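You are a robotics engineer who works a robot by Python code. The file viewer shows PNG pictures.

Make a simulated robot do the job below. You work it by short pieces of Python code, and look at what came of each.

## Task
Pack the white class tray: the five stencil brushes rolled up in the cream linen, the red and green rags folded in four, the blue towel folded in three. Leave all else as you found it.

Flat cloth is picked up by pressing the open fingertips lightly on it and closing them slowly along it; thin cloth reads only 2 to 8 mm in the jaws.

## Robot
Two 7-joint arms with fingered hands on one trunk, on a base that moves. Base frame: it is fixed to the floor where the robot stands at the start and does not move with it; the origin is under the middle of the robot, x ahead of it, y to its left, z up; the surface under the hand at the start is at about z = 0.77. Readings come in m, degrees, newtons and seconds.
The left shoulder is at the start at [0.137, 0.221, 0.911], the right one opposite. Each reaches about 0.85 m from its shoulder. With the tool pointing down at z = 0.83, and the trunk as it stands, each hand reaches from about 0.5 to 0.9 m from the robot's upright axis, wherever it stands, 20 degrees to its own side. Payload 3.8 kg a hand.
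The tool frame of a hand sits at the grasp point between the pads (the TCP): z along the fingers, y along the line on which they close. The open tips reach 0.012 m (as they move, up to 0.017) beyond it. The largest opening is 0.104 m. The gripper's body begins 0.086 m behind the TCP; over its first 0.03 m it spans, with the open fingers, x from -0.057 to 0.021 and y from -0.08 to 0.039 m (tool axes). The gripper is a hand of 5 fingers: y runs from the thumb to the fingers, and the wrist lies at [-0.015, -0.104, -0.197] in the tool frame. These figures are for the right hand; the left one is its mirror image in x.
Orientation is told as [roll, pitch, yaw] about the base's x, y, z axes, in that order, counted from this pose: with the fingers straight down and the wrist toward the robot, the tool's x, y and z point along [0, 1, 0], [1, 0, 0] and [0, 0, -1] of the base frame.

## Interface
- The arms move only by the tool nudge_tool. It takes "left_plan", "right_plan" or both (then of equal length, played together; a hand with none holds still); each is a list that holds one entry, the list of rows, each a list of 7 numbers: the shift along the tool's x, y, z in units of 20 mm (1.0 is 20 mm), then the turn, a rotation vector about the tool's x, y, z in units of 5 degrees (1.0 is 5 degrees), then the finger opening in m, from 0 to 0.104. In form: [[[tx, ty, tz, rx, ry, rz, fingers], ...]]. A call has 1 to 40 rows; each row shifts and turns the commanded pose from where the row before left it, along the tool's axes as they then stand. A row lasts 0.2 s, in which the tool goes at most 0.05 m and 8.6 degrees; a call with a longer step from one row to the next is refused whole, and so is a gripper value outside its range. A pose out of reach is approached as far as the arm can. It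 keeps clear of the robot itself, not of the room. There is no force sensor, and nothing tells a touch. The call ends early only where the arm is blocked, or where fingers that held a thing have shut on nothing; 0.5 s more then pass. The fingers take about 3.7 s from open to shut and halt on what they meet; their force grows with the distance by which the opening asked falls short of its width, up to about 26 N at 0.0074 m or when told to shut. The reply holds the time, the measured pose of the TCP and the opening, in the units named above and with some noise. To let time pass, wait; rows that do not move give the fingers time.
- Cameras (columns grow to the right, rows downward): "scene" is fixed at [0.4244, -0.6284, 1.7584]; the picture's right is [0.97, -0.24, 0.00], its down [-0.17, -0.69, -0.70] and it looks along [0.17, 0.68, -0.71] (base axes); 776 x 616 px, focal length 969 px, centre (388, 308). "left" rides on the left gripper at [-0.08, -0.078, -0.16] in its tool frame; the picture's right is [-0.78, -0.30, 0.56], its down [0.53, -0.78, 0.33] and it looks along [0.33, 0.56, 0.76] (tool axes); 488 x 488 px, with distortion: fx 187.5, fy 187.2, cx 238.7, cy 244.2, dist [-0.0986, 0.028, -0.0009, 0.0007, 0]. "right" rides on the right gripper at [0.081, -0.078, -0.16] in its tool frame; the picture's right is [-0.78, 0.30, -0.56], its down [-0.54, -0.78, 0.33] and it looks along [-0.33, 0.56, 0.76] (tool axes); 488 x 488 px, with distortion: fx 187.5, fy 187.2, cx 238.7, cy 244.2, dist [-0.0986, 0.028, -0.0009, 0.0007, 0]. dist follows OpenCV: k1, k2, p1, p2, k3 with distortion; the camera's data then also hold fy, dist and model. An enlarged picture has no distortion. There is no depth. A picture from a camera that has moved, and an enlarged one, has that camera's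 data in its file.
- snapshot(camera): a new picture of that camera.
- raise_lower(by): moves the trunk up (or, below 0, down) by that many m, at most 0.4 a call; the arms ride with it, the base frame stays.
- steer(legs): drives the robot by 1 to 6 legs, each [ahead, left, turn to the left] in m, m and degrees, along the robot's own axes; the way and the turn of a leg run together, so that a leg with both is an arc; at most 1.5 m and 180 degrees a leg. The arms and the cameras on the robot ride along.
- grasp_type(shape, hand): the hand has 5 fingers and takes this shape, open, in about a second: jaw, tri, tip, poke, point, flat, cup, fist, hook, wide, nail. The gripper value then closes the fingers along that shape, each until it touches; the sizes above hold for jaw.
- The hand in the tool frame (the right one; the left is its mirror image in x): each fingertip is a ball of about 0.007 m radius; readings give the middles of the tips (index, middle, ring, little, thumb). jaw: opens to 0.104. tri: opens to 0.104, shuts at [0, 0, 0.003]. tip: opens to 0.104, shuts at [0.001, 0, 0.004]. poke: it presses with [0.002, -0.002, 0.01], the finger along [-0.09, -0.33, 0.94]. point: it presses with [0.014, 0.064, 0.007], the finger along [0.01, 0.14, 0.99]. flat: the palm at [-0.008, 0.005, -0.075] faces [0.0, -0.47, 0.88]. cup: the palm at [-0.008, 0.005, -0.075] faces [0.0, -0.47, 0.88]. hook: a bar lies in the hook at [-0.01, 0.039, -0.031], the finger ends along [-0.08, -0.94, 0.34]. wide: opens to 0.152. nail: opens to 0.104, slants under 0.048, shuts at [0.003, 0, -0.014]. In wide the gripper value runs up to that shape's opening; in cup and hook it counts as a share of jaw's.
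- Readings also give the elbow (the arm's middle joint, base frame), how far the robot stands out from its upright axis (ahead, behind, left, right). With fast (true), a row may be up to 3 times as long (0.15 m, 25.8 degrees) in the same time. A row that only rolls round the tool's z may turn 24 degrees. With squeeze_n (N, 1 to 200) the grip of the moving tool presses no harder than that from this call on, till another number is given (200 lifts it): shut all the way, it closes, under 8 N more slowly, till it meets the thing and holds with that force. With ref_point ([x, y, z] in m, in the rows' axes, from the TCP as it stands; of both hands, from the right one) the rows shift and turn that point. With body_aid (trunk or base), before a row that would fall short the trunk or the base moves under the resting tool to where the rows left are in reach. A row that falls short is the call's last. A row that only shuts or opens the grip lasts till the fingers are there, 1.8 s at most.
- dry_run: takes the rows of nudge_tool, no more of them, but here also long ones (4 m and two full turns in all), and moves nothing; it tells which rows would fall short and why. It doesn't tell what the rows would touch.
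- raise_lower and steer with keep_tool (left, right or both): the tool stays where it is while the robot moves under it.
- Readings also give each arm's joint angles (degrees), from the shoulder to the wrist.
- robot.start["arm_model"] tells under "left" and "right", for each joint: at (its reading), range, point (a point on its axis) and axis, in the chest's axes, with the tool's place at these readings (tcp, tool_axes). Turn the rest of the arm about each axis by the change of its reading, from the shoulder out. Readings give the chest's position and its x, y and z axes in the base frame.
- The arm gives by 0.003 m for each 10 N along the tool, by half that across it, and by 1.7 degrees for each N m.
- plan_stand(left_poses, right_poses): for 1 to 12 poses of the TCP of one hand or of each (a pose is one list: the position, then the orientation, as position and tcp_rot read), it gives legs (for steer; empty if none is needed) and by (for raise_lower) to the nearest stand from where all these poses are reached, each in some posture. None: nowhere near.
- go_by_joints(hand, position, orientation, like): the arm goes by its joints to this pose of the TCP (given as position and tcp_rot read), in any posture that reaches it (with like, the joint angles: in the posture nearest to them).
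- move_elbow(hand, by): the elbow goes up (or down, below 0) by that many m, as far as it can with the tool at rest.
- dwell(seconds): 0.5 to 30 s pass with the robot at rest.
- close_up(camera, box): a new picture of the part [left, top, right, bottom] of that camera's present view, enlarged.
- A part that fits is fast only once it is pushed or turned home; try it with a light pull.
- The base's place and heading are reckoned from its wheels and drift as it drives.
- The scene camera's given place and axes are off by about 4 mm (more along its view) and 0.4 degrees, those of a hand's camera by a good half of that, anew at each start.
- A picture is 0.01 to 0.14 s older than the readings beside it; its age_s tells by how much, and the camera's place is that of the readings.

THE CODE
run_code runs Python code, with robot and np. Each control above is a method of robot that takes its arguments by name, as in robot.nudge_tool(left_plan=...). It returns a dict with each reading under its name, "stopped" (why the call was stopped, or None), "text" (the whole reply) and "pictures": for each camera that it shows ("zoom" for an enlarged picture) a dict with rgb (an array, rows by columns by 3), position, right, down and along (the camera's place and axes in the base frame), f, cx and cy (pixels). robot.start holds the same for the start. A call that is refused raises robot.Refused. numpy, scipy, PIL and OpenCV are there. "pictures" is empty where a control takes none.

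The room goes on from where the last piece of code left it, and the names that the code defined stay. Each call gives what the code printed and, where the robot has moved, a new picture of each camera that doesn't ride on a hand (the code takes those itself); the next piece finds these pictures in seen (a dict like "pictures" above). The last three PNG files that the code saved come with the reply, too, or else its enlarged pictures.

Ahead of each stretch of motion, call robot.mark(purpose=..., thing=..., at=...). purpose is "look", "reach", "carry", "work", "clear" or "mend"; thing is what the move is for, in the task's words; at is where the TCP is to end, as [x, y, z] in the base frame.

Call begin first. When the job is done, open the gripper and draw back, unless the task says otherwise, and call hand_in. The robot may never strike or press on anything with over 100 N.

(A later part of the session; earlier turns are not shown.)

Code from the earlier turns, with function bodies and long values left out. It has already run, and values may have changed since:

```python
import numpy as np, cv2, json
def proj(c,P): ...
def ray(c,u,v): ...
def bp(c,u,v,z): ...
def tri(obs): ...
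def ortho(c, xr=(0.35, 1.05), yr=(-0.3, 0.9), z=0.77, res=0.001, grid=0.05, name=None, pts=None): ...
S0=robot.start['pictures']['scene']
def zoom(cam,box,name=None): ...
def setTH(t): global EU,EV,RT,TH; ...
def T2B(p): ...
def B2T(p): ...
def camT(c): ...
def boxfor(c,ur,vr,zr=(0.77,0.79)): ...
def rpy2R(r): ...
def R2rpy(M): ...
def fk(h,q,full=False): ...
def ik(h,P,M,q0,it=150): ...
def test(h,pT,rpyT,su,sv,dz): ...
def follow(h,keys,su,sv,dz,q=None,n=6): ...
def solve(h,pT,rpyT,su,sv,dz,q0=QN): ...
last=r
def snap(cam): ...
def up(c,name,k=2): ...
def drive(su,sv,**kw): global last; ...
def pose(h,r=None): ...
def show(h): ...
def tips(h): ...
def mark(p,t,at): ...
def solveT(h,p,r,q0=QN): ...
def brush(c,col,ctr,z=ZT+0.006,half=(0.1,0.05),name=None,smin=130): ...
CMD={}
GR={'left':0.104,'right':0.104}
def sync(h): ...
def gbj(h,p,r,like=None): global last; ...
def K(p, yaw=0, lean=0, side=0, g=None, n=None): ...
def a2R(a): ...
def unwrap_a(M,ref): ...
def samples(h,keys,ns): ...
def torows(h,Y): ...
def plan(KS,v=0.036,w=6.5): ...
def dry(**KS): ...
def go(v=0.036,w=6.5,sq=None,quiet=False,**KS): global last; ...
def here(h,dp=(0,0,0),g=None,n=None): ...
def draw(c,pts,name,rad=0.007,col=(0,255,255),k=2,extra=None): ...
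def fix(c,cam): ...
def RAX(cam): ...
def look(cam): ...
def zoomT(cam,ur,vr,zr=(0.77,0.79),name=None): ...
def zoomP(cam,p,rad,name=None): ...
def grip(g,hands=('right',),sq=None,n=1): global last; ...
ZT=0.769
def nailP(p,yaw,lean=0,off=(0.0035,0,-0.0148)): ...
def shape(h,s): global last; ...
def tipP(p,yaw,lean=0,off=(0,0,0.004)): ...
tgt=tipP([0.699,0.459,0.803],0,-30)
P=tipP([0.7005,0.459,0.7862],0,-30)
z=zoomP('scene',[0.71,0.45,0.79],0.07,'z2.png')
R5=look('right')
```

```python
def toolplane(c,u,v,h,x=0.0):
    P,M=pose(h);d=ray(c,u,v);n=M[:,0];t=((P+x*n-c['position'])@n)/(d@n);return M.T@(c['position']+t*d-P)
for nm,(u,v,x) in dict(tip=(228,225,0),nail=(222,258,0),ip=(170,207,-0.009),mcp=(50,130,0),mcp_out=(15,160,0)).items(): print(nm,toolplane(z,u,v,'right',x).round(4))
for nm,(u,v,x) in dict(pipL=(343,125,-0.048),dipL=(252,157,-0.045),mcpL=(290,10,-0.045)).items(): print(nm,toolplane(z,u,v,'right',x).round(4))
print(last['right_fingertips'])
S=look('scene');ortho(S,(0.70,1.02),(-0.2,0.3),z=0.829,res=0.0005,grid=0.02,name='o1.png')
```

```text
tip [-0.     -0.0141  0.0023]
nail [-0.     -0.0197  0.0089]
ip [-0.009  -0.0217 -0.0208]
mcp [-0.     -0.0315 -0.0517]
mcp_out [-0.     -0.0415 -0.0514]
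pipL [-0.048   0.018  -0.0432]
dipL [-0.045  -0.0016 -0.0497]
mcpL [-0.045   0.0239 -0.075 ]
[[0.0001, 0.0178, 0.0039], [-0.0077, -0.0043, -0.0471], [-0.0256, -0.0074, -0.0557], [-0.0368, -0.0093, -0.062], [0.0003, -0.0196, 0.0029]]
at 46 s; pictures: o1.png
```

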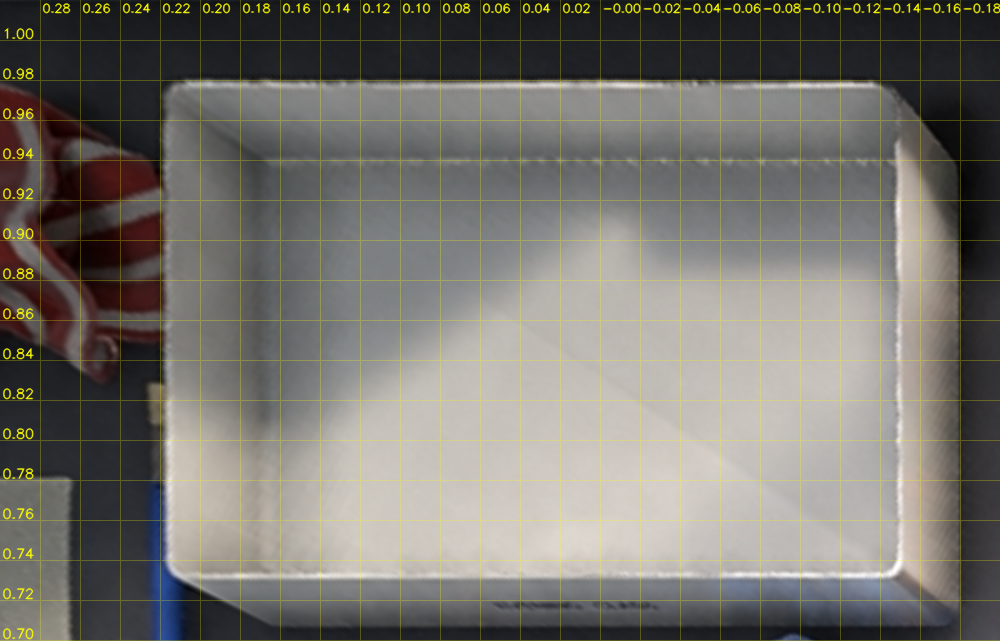

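```python
mark('reach','blue stencil brush',[0.776,0.268,0.78])
keys=[K([0.745,0.32,0.855],62,-4),K([0.776,0.270,0.83],90.6,4,n=5)]
go(right=keys)
z=zoomT('right',(0.68,0.87),(0.21,0.31),(0.77,0.83),'z1.png');print(brush(z,'blue',(0.75,0.268),z=ZT+0.006,half=(0.08,0.025),name='o1.png'))
zoomP('scene',[0.776,0.26,0.83],0.08,'z2.png');
```

```text
right [0.7768 0.2692 0.8303] [ 0.1  4.  90.6] gap 0.0218 q [89.6, 19.7, -79.8, 59.6, 104.4, -69.9, -56.6] elbow [ 0.52 -0.01  1.04] t 49.8
   err mm [ 0.8 -0.8  0.3] rows 15
(array([0.7428, 0.266 ]), np.float64(0.8), np.float64(0.103), np.float64(0.0127))
at 50 s; pictures: scene, z1.png, o1.png, z2.png
```

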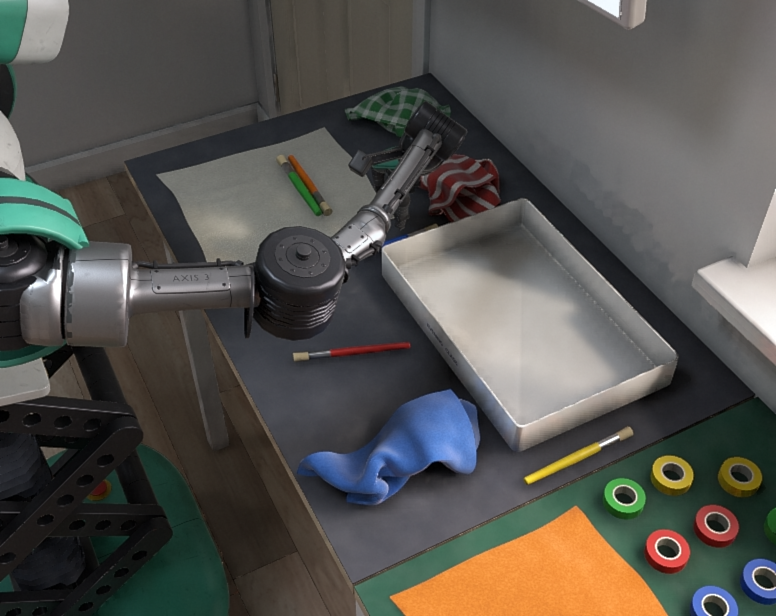

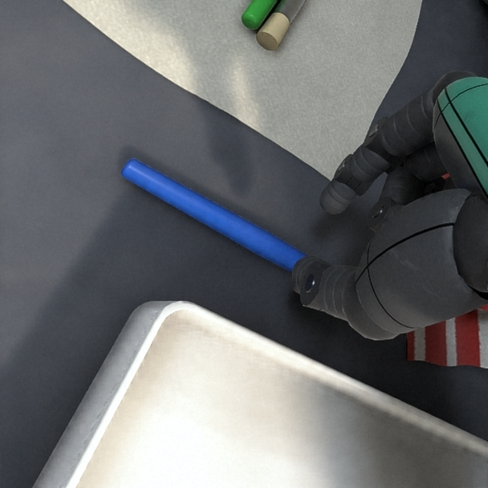

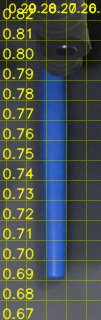

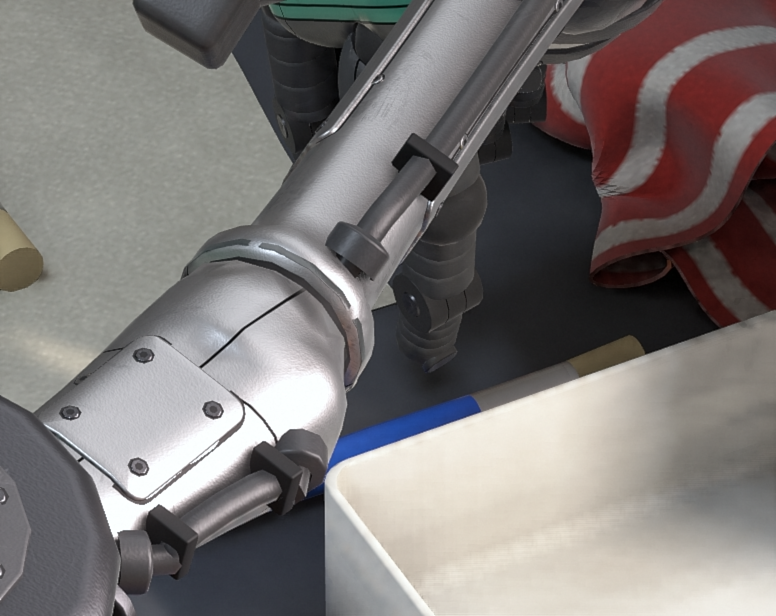

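```python
P=np.array([0.7715,0.2685,0.7797])
go(right=[K(P+[0,0.001,0.012],90.8,4,n=3),K(P,90.8,4,n=3)])
z=zoomP('right',P,0.05);draw(z,tips('right')[[0,4]],'z1.png')
e=pose('right')[0][2]-CMD['right'][0][2]
if e<0.0006: go(right=[here('right',(0,0,-0.0015),n=1)])
grip(0,sq=6)
z=zoomP('right',P,0.05);draw(z,tips('right')[[0,4]],'z2.png')
```

```text
right [0.7718 0.2694 0.7828] [ 0.   3.8 90.6] gap 0.0201 q [85.8, 19.3, -81.8, 58.3, 104.3, -65.6, -59.5] elbow [ 0.52 -0.    1.02] t 51.5
   err mm [0.3 0.9 3.1] rows 6
right gap 0.0065 err [1.1 1.2 3.4] tips [[0.0004, 0.0118, 0.0046], [-0.0001, -0.0114, 0.0028]] None 52.8
at 53 s; pictures: scene, z1.png, z2.png
```

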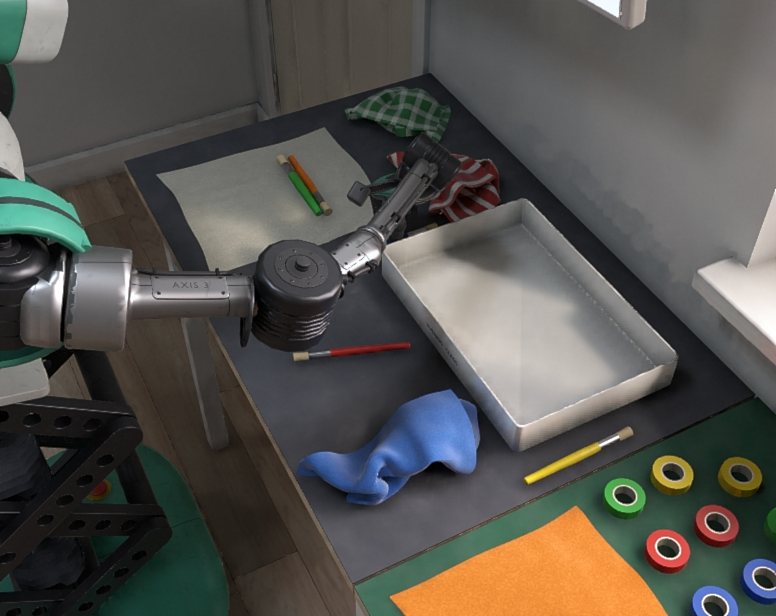

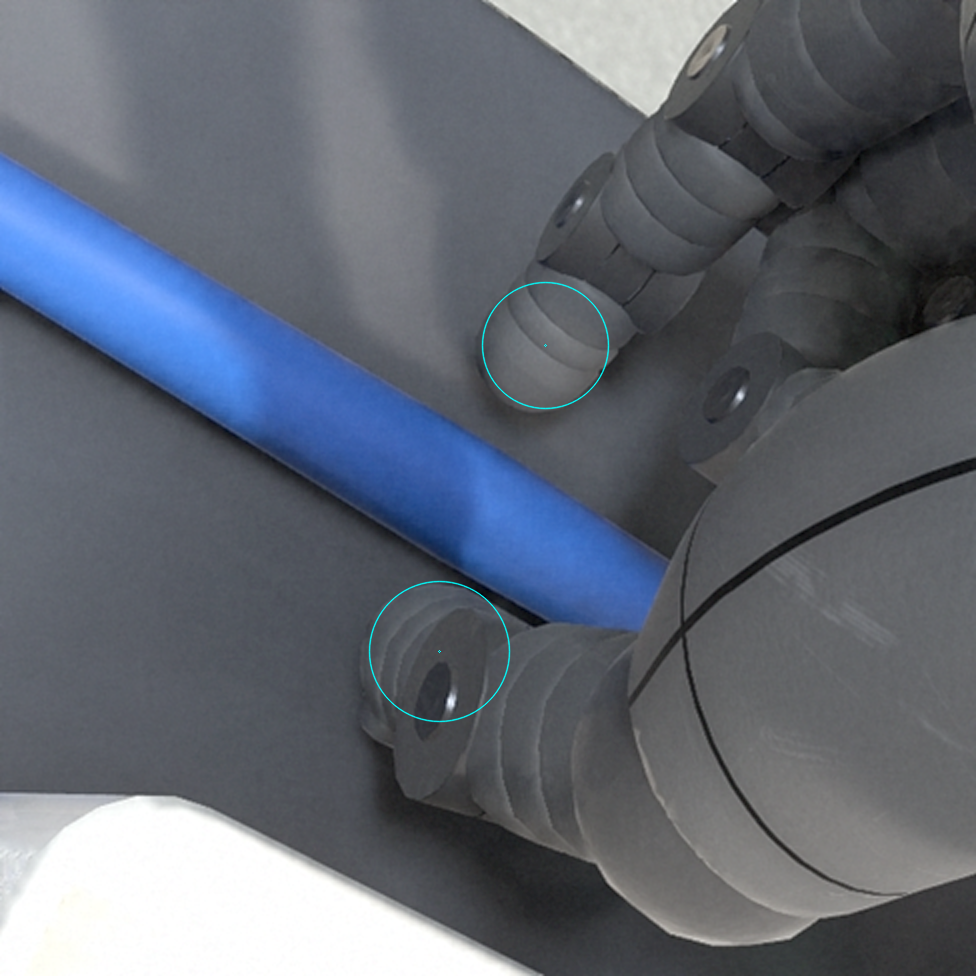

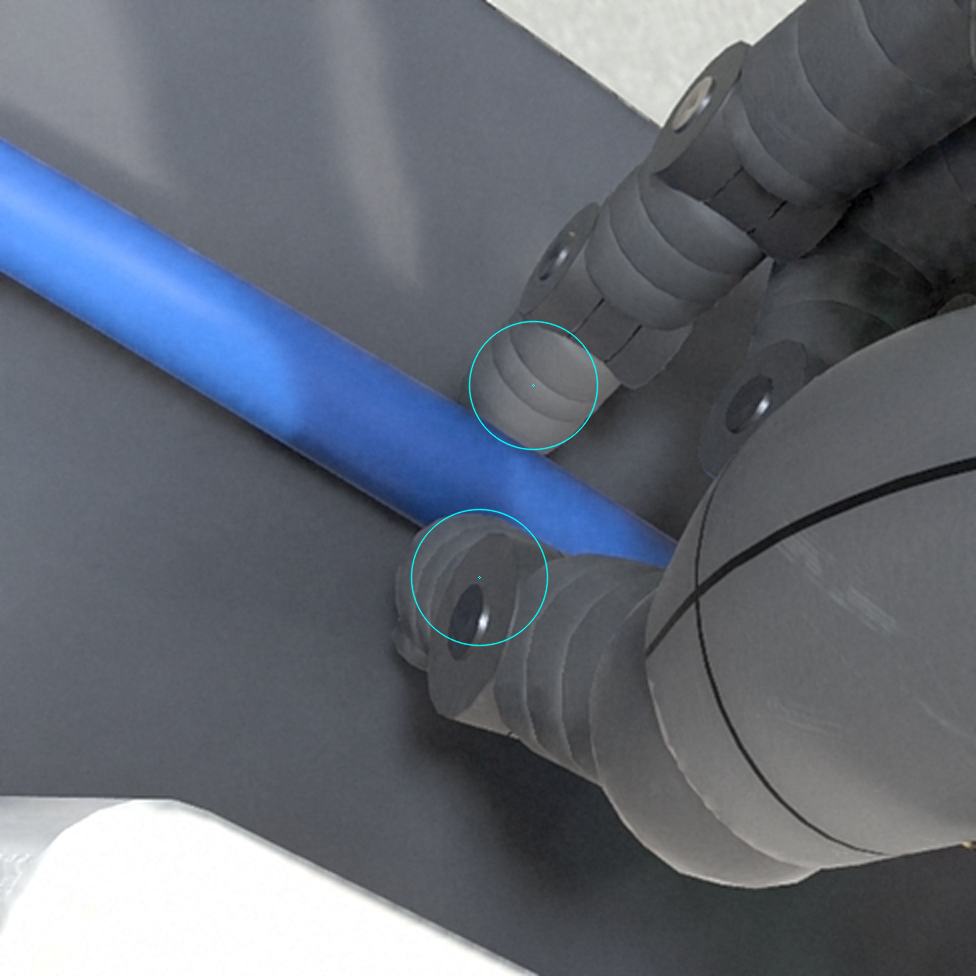

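```python
P=CMD['right'][0];tgt=tipP([0.685,0.459,0.7885],0,-30)
mark('carry','blue stencil brush',tgt)
go(right=[K(P+[0,0.002,0.026],90.8,4,n=3),K([0.74,0.35,0.85],62,-8),K(tgt+[-0.002,0,0.03],3,-29),K(tgt,0,-30,n=4)])
z=zoomP('right',[0.69,0.49,0.785],0.08,'z1.png');z=zoomP('scene',[0.70,0.45,0.79],0.07,'z2.png')
```

```text
right [0.6842 0.4587 0.7914] [  0.  -30.1  -0. ] gap 0.0068 q [68.5, -4.0, -92.9, 86.4, -9.9, -91.1, 92.8] elbow [0.48 0.12 0.94] t 57.7
   err mm [ 1.2 -0.3 -0.6] rows 22
at 58 s; pictures: scene, z1.png, z2.png
```

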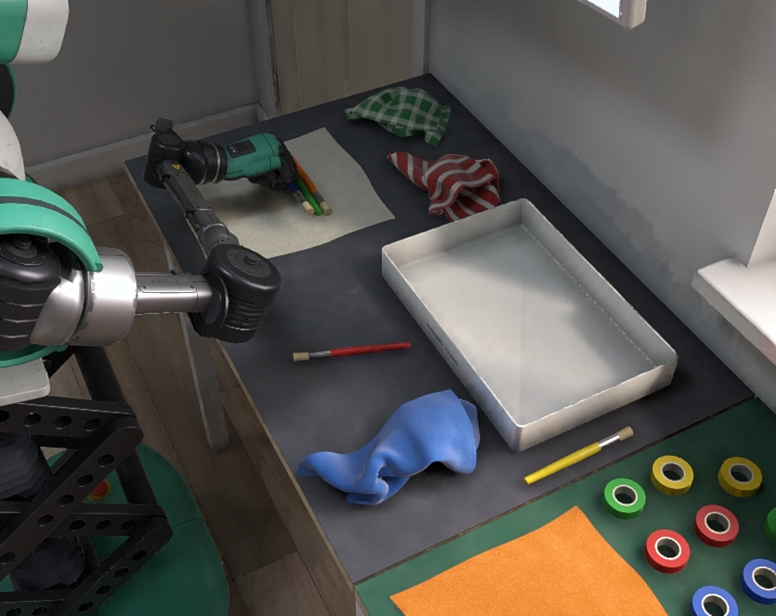

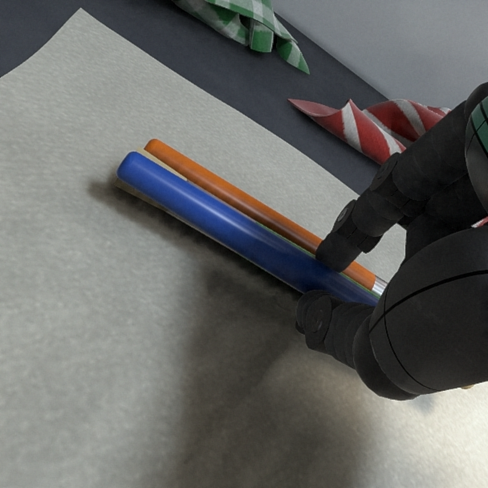

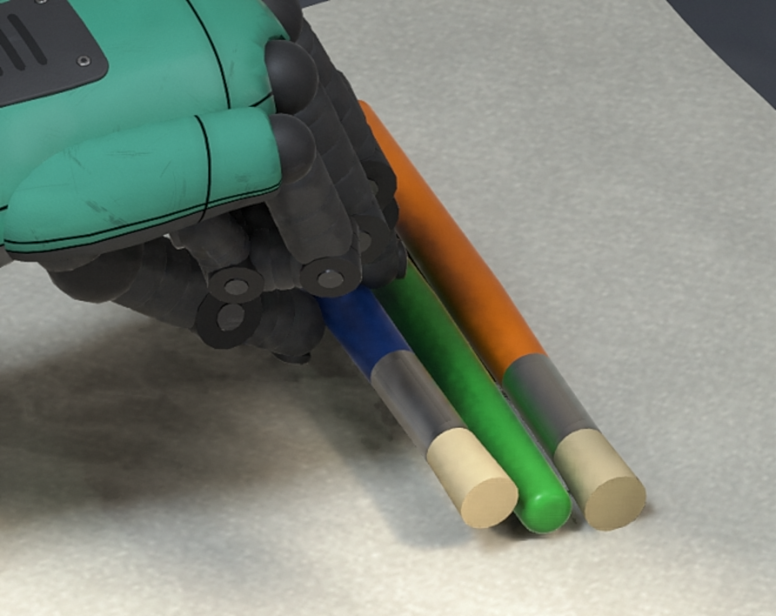

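```python
grip(0.020)
P=CMD['right'][0]
mark('reach','red stencil brush',[0.623,0.099,0.78])
go(right=[K(P+[-0.012,0,0.04],3,-27,n=3),K([0.63,0.16,0.85],58,-4),K([0.623,0.099,0.82],70.7,0,n=4)])
z=zoomT('right',(0.54,0.72),(0.05,0.14),(0.77,0.80),'z1.png');print(brush(z,'red',(0.645,0.092),z=ZT+0.0055,half=(0.1,0.04),name='o1.png'))
zoomP('scene',[0.70,0.45,0.79],0.08,'z2.png');
```

```text
right gap 0.0184 err [ 1.3 -0.4 -0.6] tips [[0.0006, 0.0177, 0.0043], [0.0005, -0.0178, 0.0025]] None 59.2
right [0.6237 0.0991 0.8192] [-0.  -0.2 70.4] gap 0.0184 q [79.0, 73.5, -78.9, 116.5, 100.5, -51.3, -35.8] elbow [ 0.34 -0.21  1.06] t 63.1
   err mm [ 0.7  0.1 -0.8] rows 17
(array([0.6137, 0.1004]), np.float64(-19.0), np.float64(0.041), np.float64(0.0111))
at 63 s; pictures: scene, z1.png, o1.png, z2.png
```

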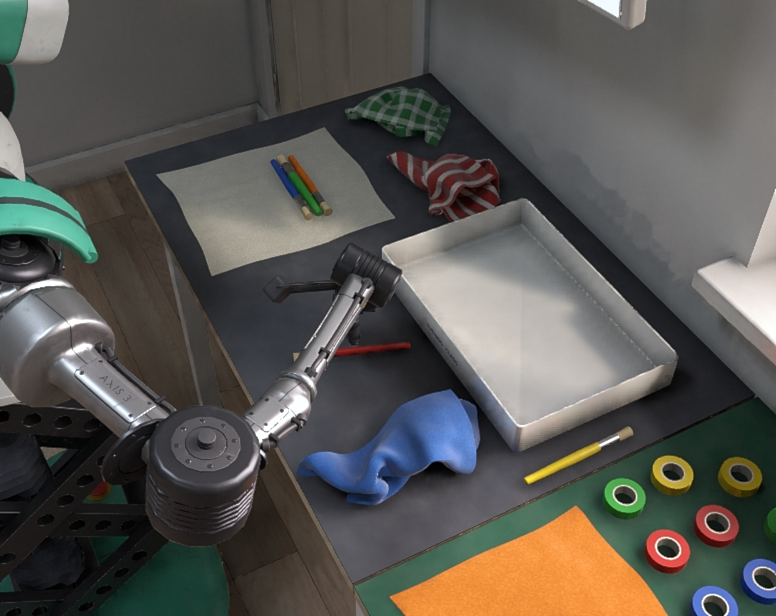

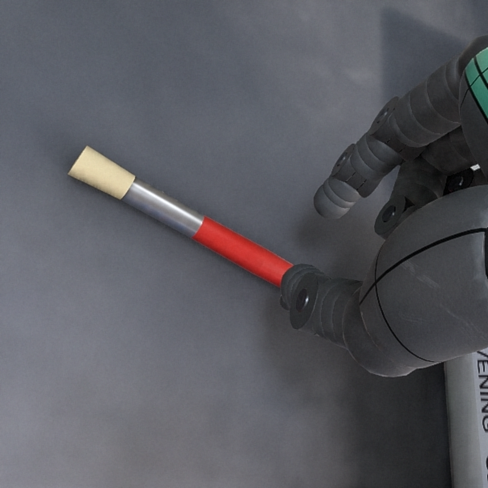

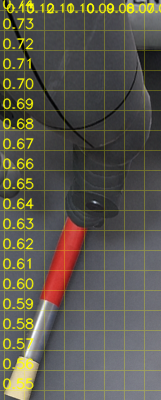

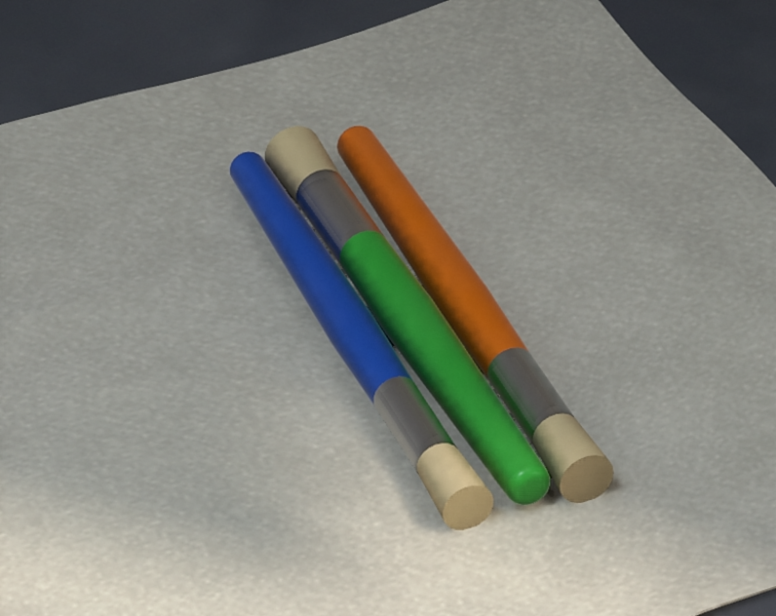

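```python
P=np.array([0.6225,0.0978,0.7795])
go(right=[K(P+[0,0,0.012],71,0,n=2),K(P,71,0,n=3)])
e=pose('right')[0][2]-CMD['right'][0][2]
if e<0.0006: go(right=[here('right',(0,0,-0.0015),n=1)])
grip(0,sq=6)
z=zoomP('right',P,0.05);draw(z,tips('right')[[0,4]],'z3.png')
ft=np.array(last['right_fingertips']);assert ft[0,1]-ft[4,1]>0.018
P=CMD['right'][0];tgt=tipP([0.6912,0.459,0.7935],0,-12)
mark('carry','red stencil brush',tgt)
go(right=[K(P+[0,0.0,0.026],71,0,n=3),K([0.64,0.2,0.85],48,-4),K(tgt+[-0.001,-0.004,0.03],2,-12),K(tgt,0,-12,n=4)])
z=zoomP('right',[0.69,0.49,0.785],0.07,'z1.png');z=zoomP('scene',[0.70,0.44,0.79],0.07,'z2.png')
```

```text
right [0.6231 0.0979 0.7802] [ 0.  -0.3 70.9] gap 0.0184 q [78.5, 72.2, -84.5, 114.1, 99.7, -46.4, -39.1] elbow [ 0.35 -0.2   1.05] t 64.3
   err mm [0.6 0.1 0.7] rows 5
right gap 0.0071 err [1.1 0.2 0.7] tips [[0.0011, 0.0102, 0.0042], [-0.0002, -0.0121, 0.0023]] None 65.6
right [0.6916 0.4592 0.7968] [  0.3 -12.    0. ] gap 0.0071 q [78.0, -4.2, -88.9, 83.2, 17.3, -87.6, 88.5] elbow [0.51 0.12 0.98] t 70.0
   err mm [ 1.3  0.2 -0.6] rows 19
at 70 s; pictures: scene, z3.png, z1.png, z2.png
```

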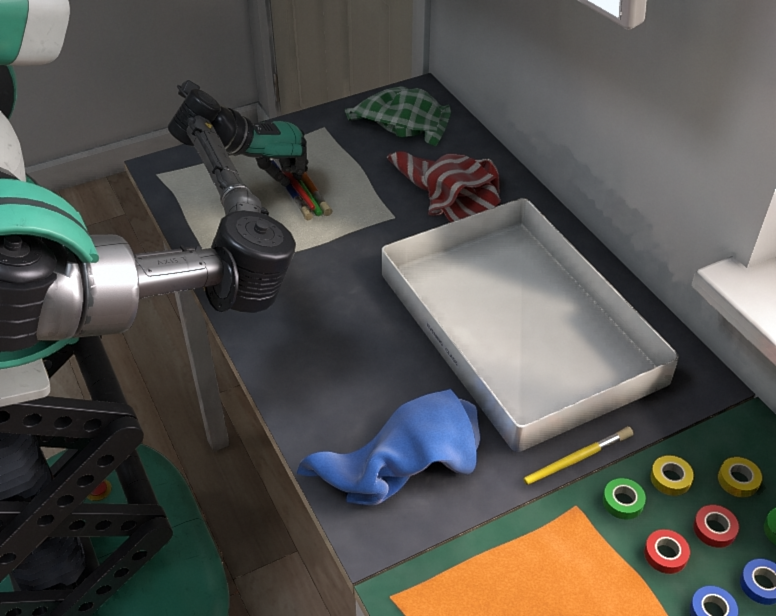

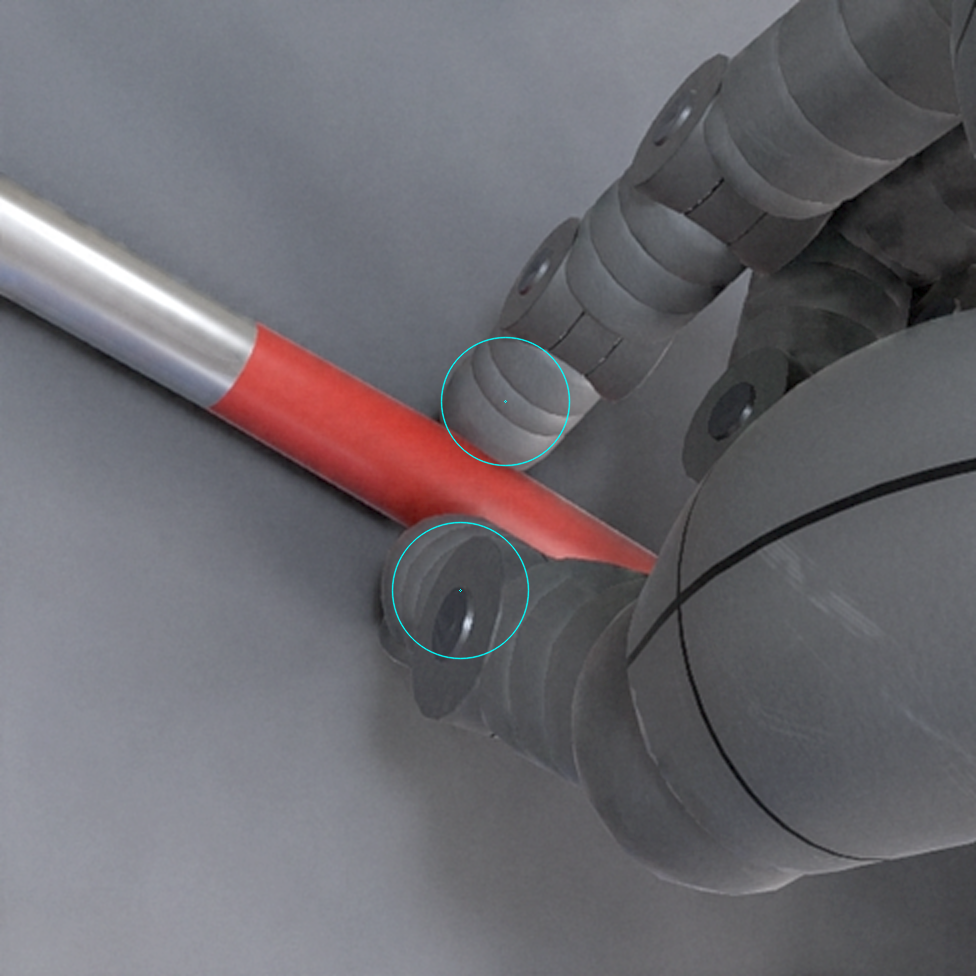

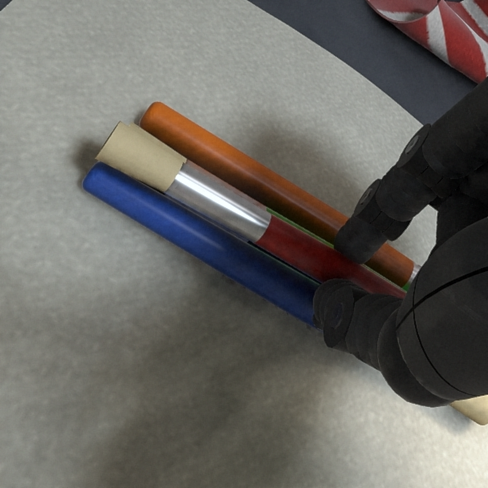

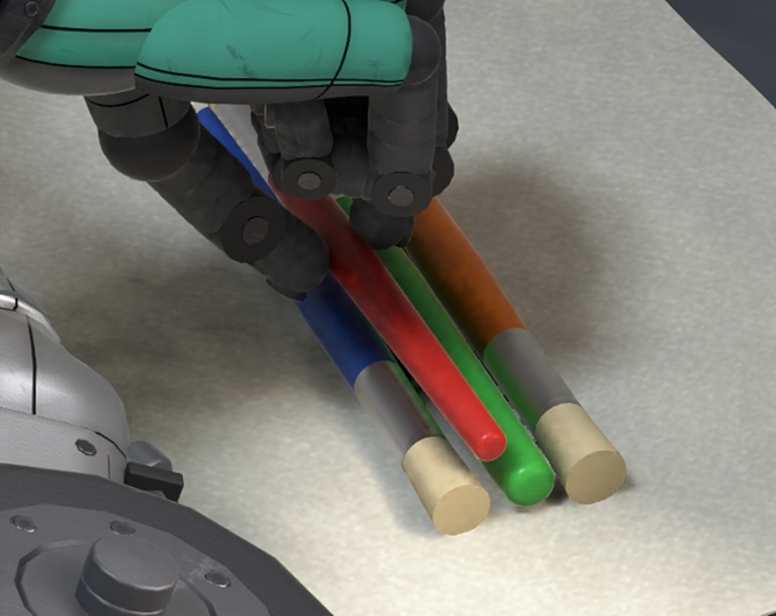

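```python
go(right=[here('right',(-0.0005,0,-0.002),n=1)],quiet=True)
grip(0.018)
P=CMD['right'][0]
Py=tipP([0.795,-0.1862,0.828],-88.8,12)
mark('reach','yellow stencil brush',tipP([0.795,-0.1862,0.776],-88.8,12))
keys=[K(P+[0,0,0.035],-2,-11,n=3),K([0.72,0.2,0.89],-35,0),K([0.785,-0.16,0.885],-84,10),K(Py,-88.8,12,g=0.019,n=5)]
dry(right=keys)
go(right=keys)
z=zoomT('right',(0.71,0.89),(-0.22,-0.14),(0.77,0.83),'z1.png');print(brush(z,'yellow',(0.79,-0.186),z=ZT+0.0055,half=(0.1,0.025),name='o1.png'))
zoomP('scene',[0.70,0.45,0.79],0.08,'z2.png');
```

```text
right gap 0.0177 err [ 1.5  0.3 -0.4] tips [[0.0002, 0.0171, 0.0033], [-0.0005, -0.0161, 0.0031]] None 72.1
27 rows: every row is in reach
right fingertips at the last pose, as now bent (base frame): [[0.821, -0.014, 0.824], [0.811, -0.007, 0.882], [0.794, -0.01, 0.89], [0.782, -0.013, 0.895], [0.813, 0.018, 0.832]]
right [ 0.7947 -0.188   0.8316] [ -0.   11.9 -88.9] gap 0.0177 q [79.7, 46.5, -58.0, 56.7, 43.8, -95.9, 91.8] elbow [ 0.45 -0.13  1.03] t 78.0
   err mm [-0.3 -0.9 -0.3] rows 27
(array([ 0.8001, -0.1862]), np.float64(2.8), np.float64(0.057), np.float64(0.0112))
at 78 s; pictures: scene, z1.png, o1.png, z2.png
```

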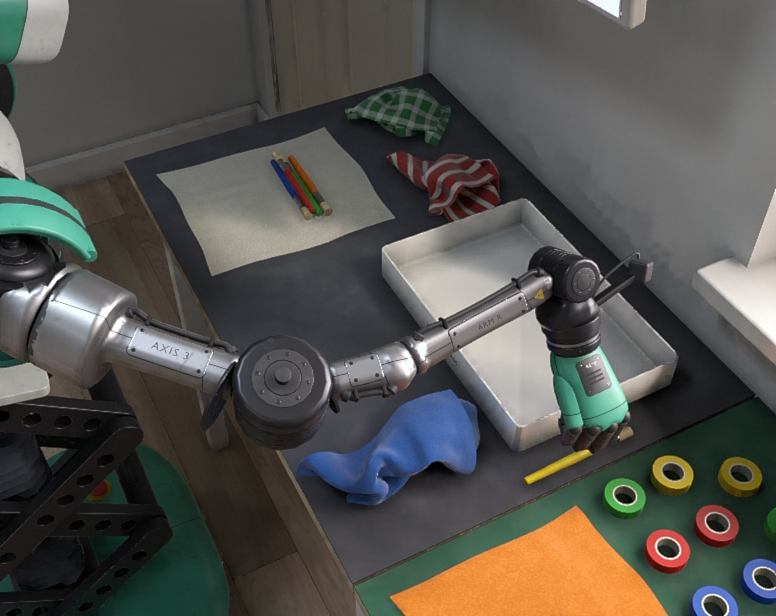

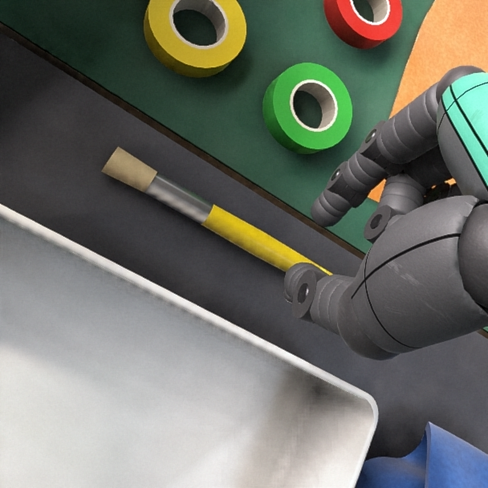

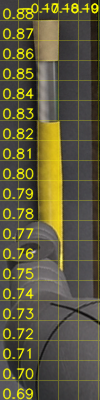

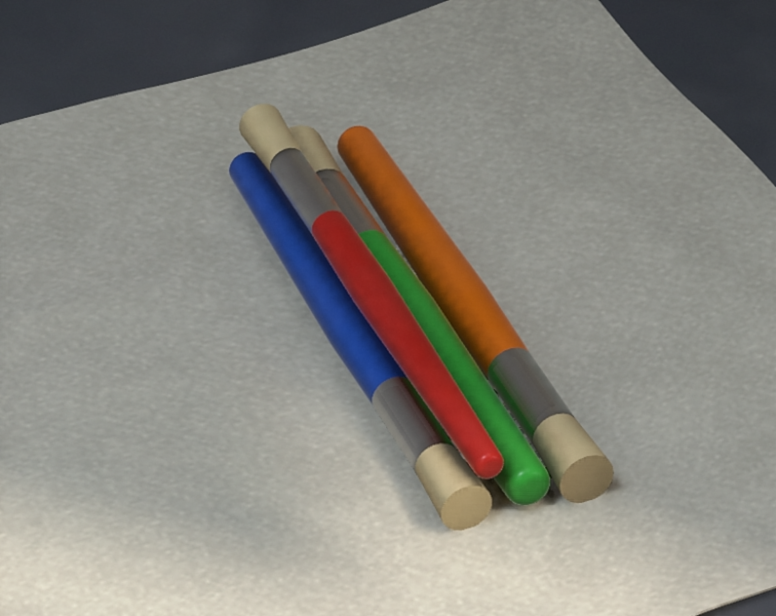

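```python
P=np.array([0.799,-0.1868,0.782])
go(right=[K(P+[0,0,0.012],-88.5,12,n=3),K(P,-88.5,12,n=3)])
z=zoomP('right',P,0.06);draw(z,tips('right')[[0,4]],'z1.png')
e=pose('right')[0][2]-CMD['right'][0][2]
if e<0.0006: go(right=[here('right',(0,0,-0.002),n=1)])
grip(0,sq=6)
z=zoomP('right',P,0.06);draw(z,tips('right')[[0,4]],'z2.png')
```

```text
right [ 0.7994 -0.188   0.7842] [  0.2  11.8 -88.5] gap 0.018 q [76.2, 43.7, -58.2, 51.8, 42.4, -89.9, 91.9] elbow [ 0.45 -0.12  1.01] t 79.5
   err mm [ 0.4 -1.2  2.2] rows 6
right gap 0.0054 err [ 0.7 -0.5  1.5] tips [[0.001, 0.0094, 0.0038], [-0.0005, -0.0121, 0.0032]] None 80.8
at 81 s; pictures: scene, z1.png, z2.png
```

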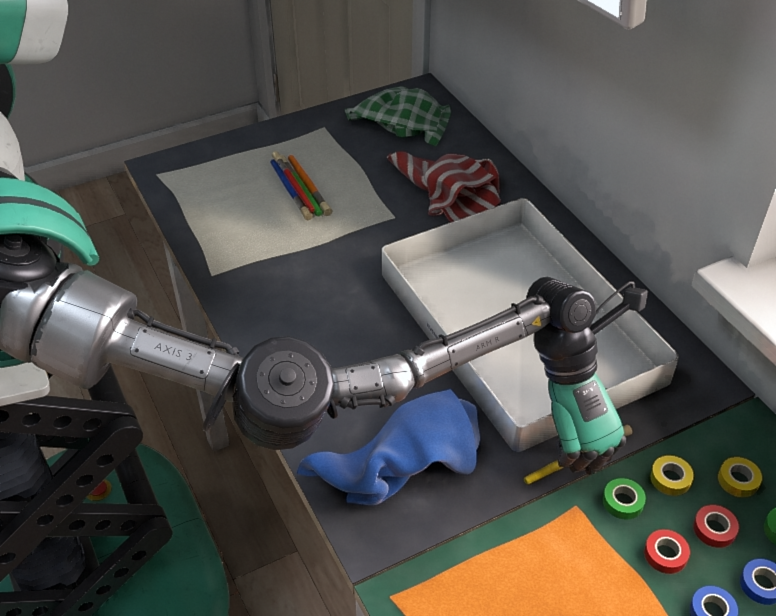

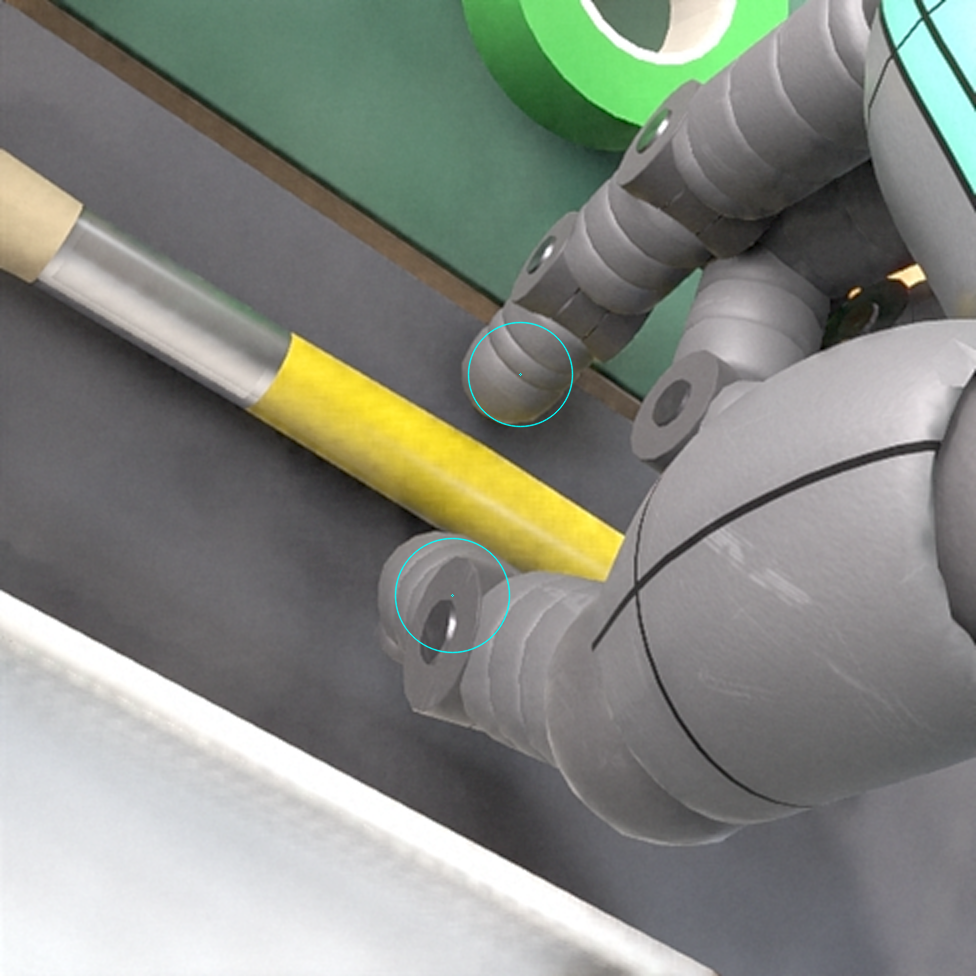

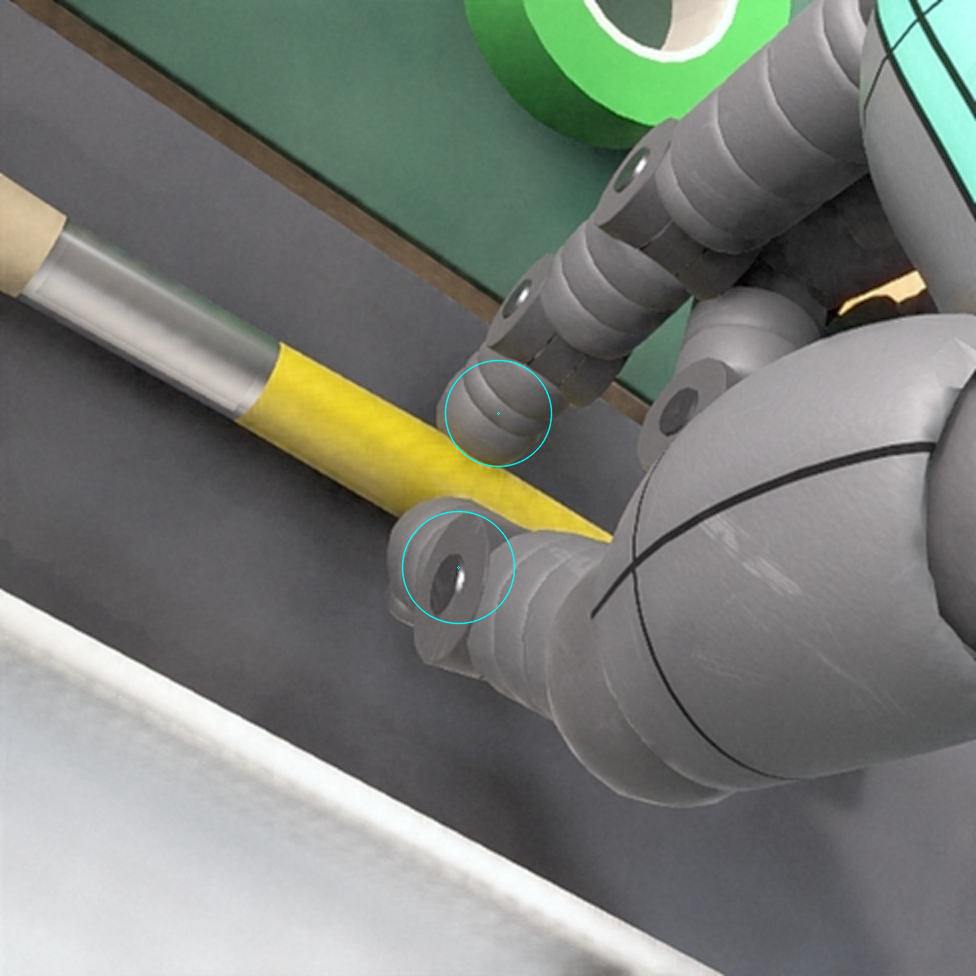

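```python
P=CMD['right'][0];tgt=tipP([0.7105,0.459,0.7985],0,15)
mark('carry','yellow stencil brush',tgt)
go(right=[K(P+[0,-0.001,0.026],-88.5,12,n=3),K([0.785,-0.17,0.88],-84,12),K([0.73,0.22,0.89],-30,12),K(tgt+[0,-0.006,0.03],-2,15),K(tgt,0,15,n=4)])
zr=zoomP('right',[0.70,0.49,0.785],0.07,'z1.png');zs=zoomP('scene',[0.70,0.44,0.79],0.07,'z2.png');print(last['right_fingertips'])
```

```text
STOPPED stopped in row 6 (right hand): the held thing left the tool; the commanded pose is now the measured one
right [ 0.7884 -0.1765  0.8689] [  0.1  11.8 -85.6] gap 0.0 q [81.8, 49.2, -57.8, 63.3, 45.2, -100.0, 90.3] elbow [ 0.44 -0.14  1.04] t 82.3
Traceback (most recent call last):
  File "code32", line 4, in <module>
    go(right=[K(P+[0,-0.001,0.026],-88.5,12,n=3),K([0.785,-0.17,0.88],-84,12),K([0.73,0.22,0.89],-30,12),K(tgt+[0,-0.006,0.03],-2,15),K(tgt,0,15,n=4)])
    ~~^^^^^^^^^^^^^^^^^^^^^^^^^^^^^^^^^^^^^^^^^^^^^^^^^^^^^^^^^^^^^^^^^^^^^^^^^^^^^^^^^^^^^^^^^^^^^^^^^^^^^^^^^^^^^^^^^^^^^^^^^^^^^^^^^^^^^^^^^^^^^^^^^
  File "code13", line 64, in go
    raise RuntimeError('stopped')
RuntimeError: stopped
at 82 s; pictures: scene
```

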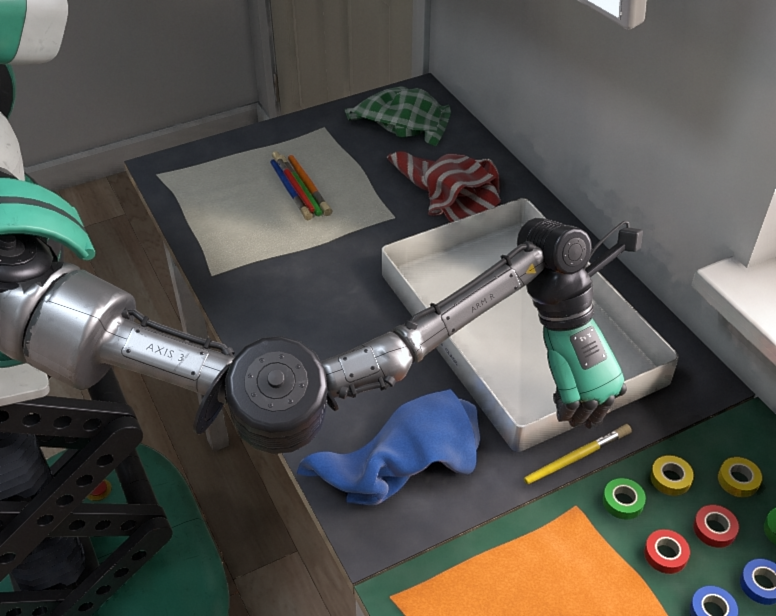

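```python
GR['right']=0.0
z=zoomT('right',(0.71,0.89),(-0.22,-0.14),(0.77,0.83),'z1.png');print(brush(z,'yellow',(0.79,-0.186),z=ZT+0.0055,half=(0.1,0.025)))
ortho(z,(0.70,0.90),(-0.29,-0.12),z=ZT+0.0055,res=0.0003,grid=0.01,name='o1.png')
z=zoomT('scene',(0.68,0.88),(-0.235,-0.135));print(brush(z,'yellow',(0.78,-0.185),z=ZT+0.0055))
print(brush(camT(S0),'yellow',(0.78,-0.185),z=ZT+0.0055),brush(camT(seen['scene']),'yellow',(0.78,-0.185),z=ZT+0.0055))
```

```text
(array([ 0.7927, -0.1841]), np.float64(2.9), np.float64(0.07), np.float64(0.0119))
(array([ 0.7781, -0.1866]), np.float64(2.8), np.float64(0.112), np.float64(0.0125))
(array([ 0.7803, -0.1835]), np.float64(1.5), np.float64(0.111), np.float64(0.0143)) (array([ 0.7809, -0.182 ]), np.float64(2.8), np.float64(0.111), np.float64(0.0142))
at 82 s; pictures: z1.png, o1.png
```

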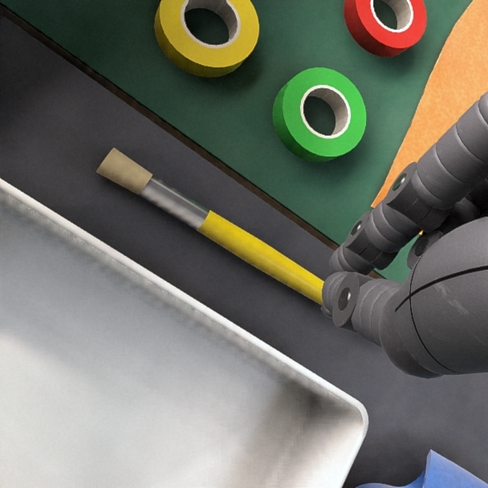

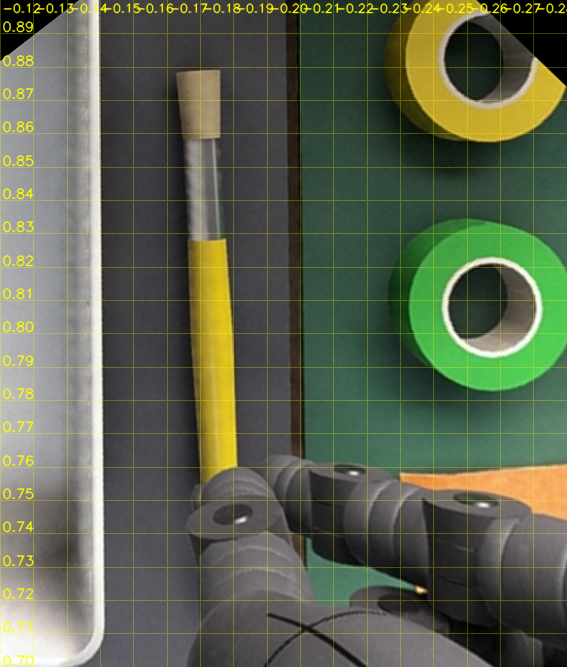

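```python
mark('mend','yellow stencil brush',[0.798,-0.192,0.78])
go(right=[K([0.798,-0.1840,0.80],-87.1,10,g=0.018,n=5),K([0.798,-0.1840,0.7845],-87.1,9,n=3),K([0.7984,-0.1915,0.7812],-87.1,-2,n=4)])
z=zoomP('right',CMD['right'][0],0.07);draw(z,tips('right')[[0,4]],'z1.png')
e=pose('right')[0][2]-CMD['right'][0][2]
go(right=[here('right',(0,0,min(0,e-0.002)),n=1)])
grip(0,sq=6)
z=zoomP('right',CMD['right'][0],0.07);draw(z,tips('right')[[0,4]],'z2.png')
```

```text
right [ 0.7985 -0.1922  0.7813] [  0.   -2.1 -87.1] gap 0.017 q [75.1, 43.6, -63.8, 58.2, 31.6, -92.0, 98.7] elbow [ 0.45 -0.12  1.01] t 85.8
   err mm [ 0.1 -0.7  0.1] rows 12
right [ 0.7984 -0.1922  0.7812] [  0.2  -2.1 -87.1] gap 0.017 q [75.0, 43.7, -63.8, 58.2, 31.6, -91.9, 98.7] elbow [ 0.45 -0.12  1.01] t 86.1
   err mm [-0.  -0.7  1.9] rows 1
right gap 0.0088 err [0.2 0.  1.7] tips [[0.0015, 0.0123, 0.0039], [-0.0003, -0.0117, 0.0025]] None 87.4
at 87 s; pictures: scene, z1.png, z2.png
```

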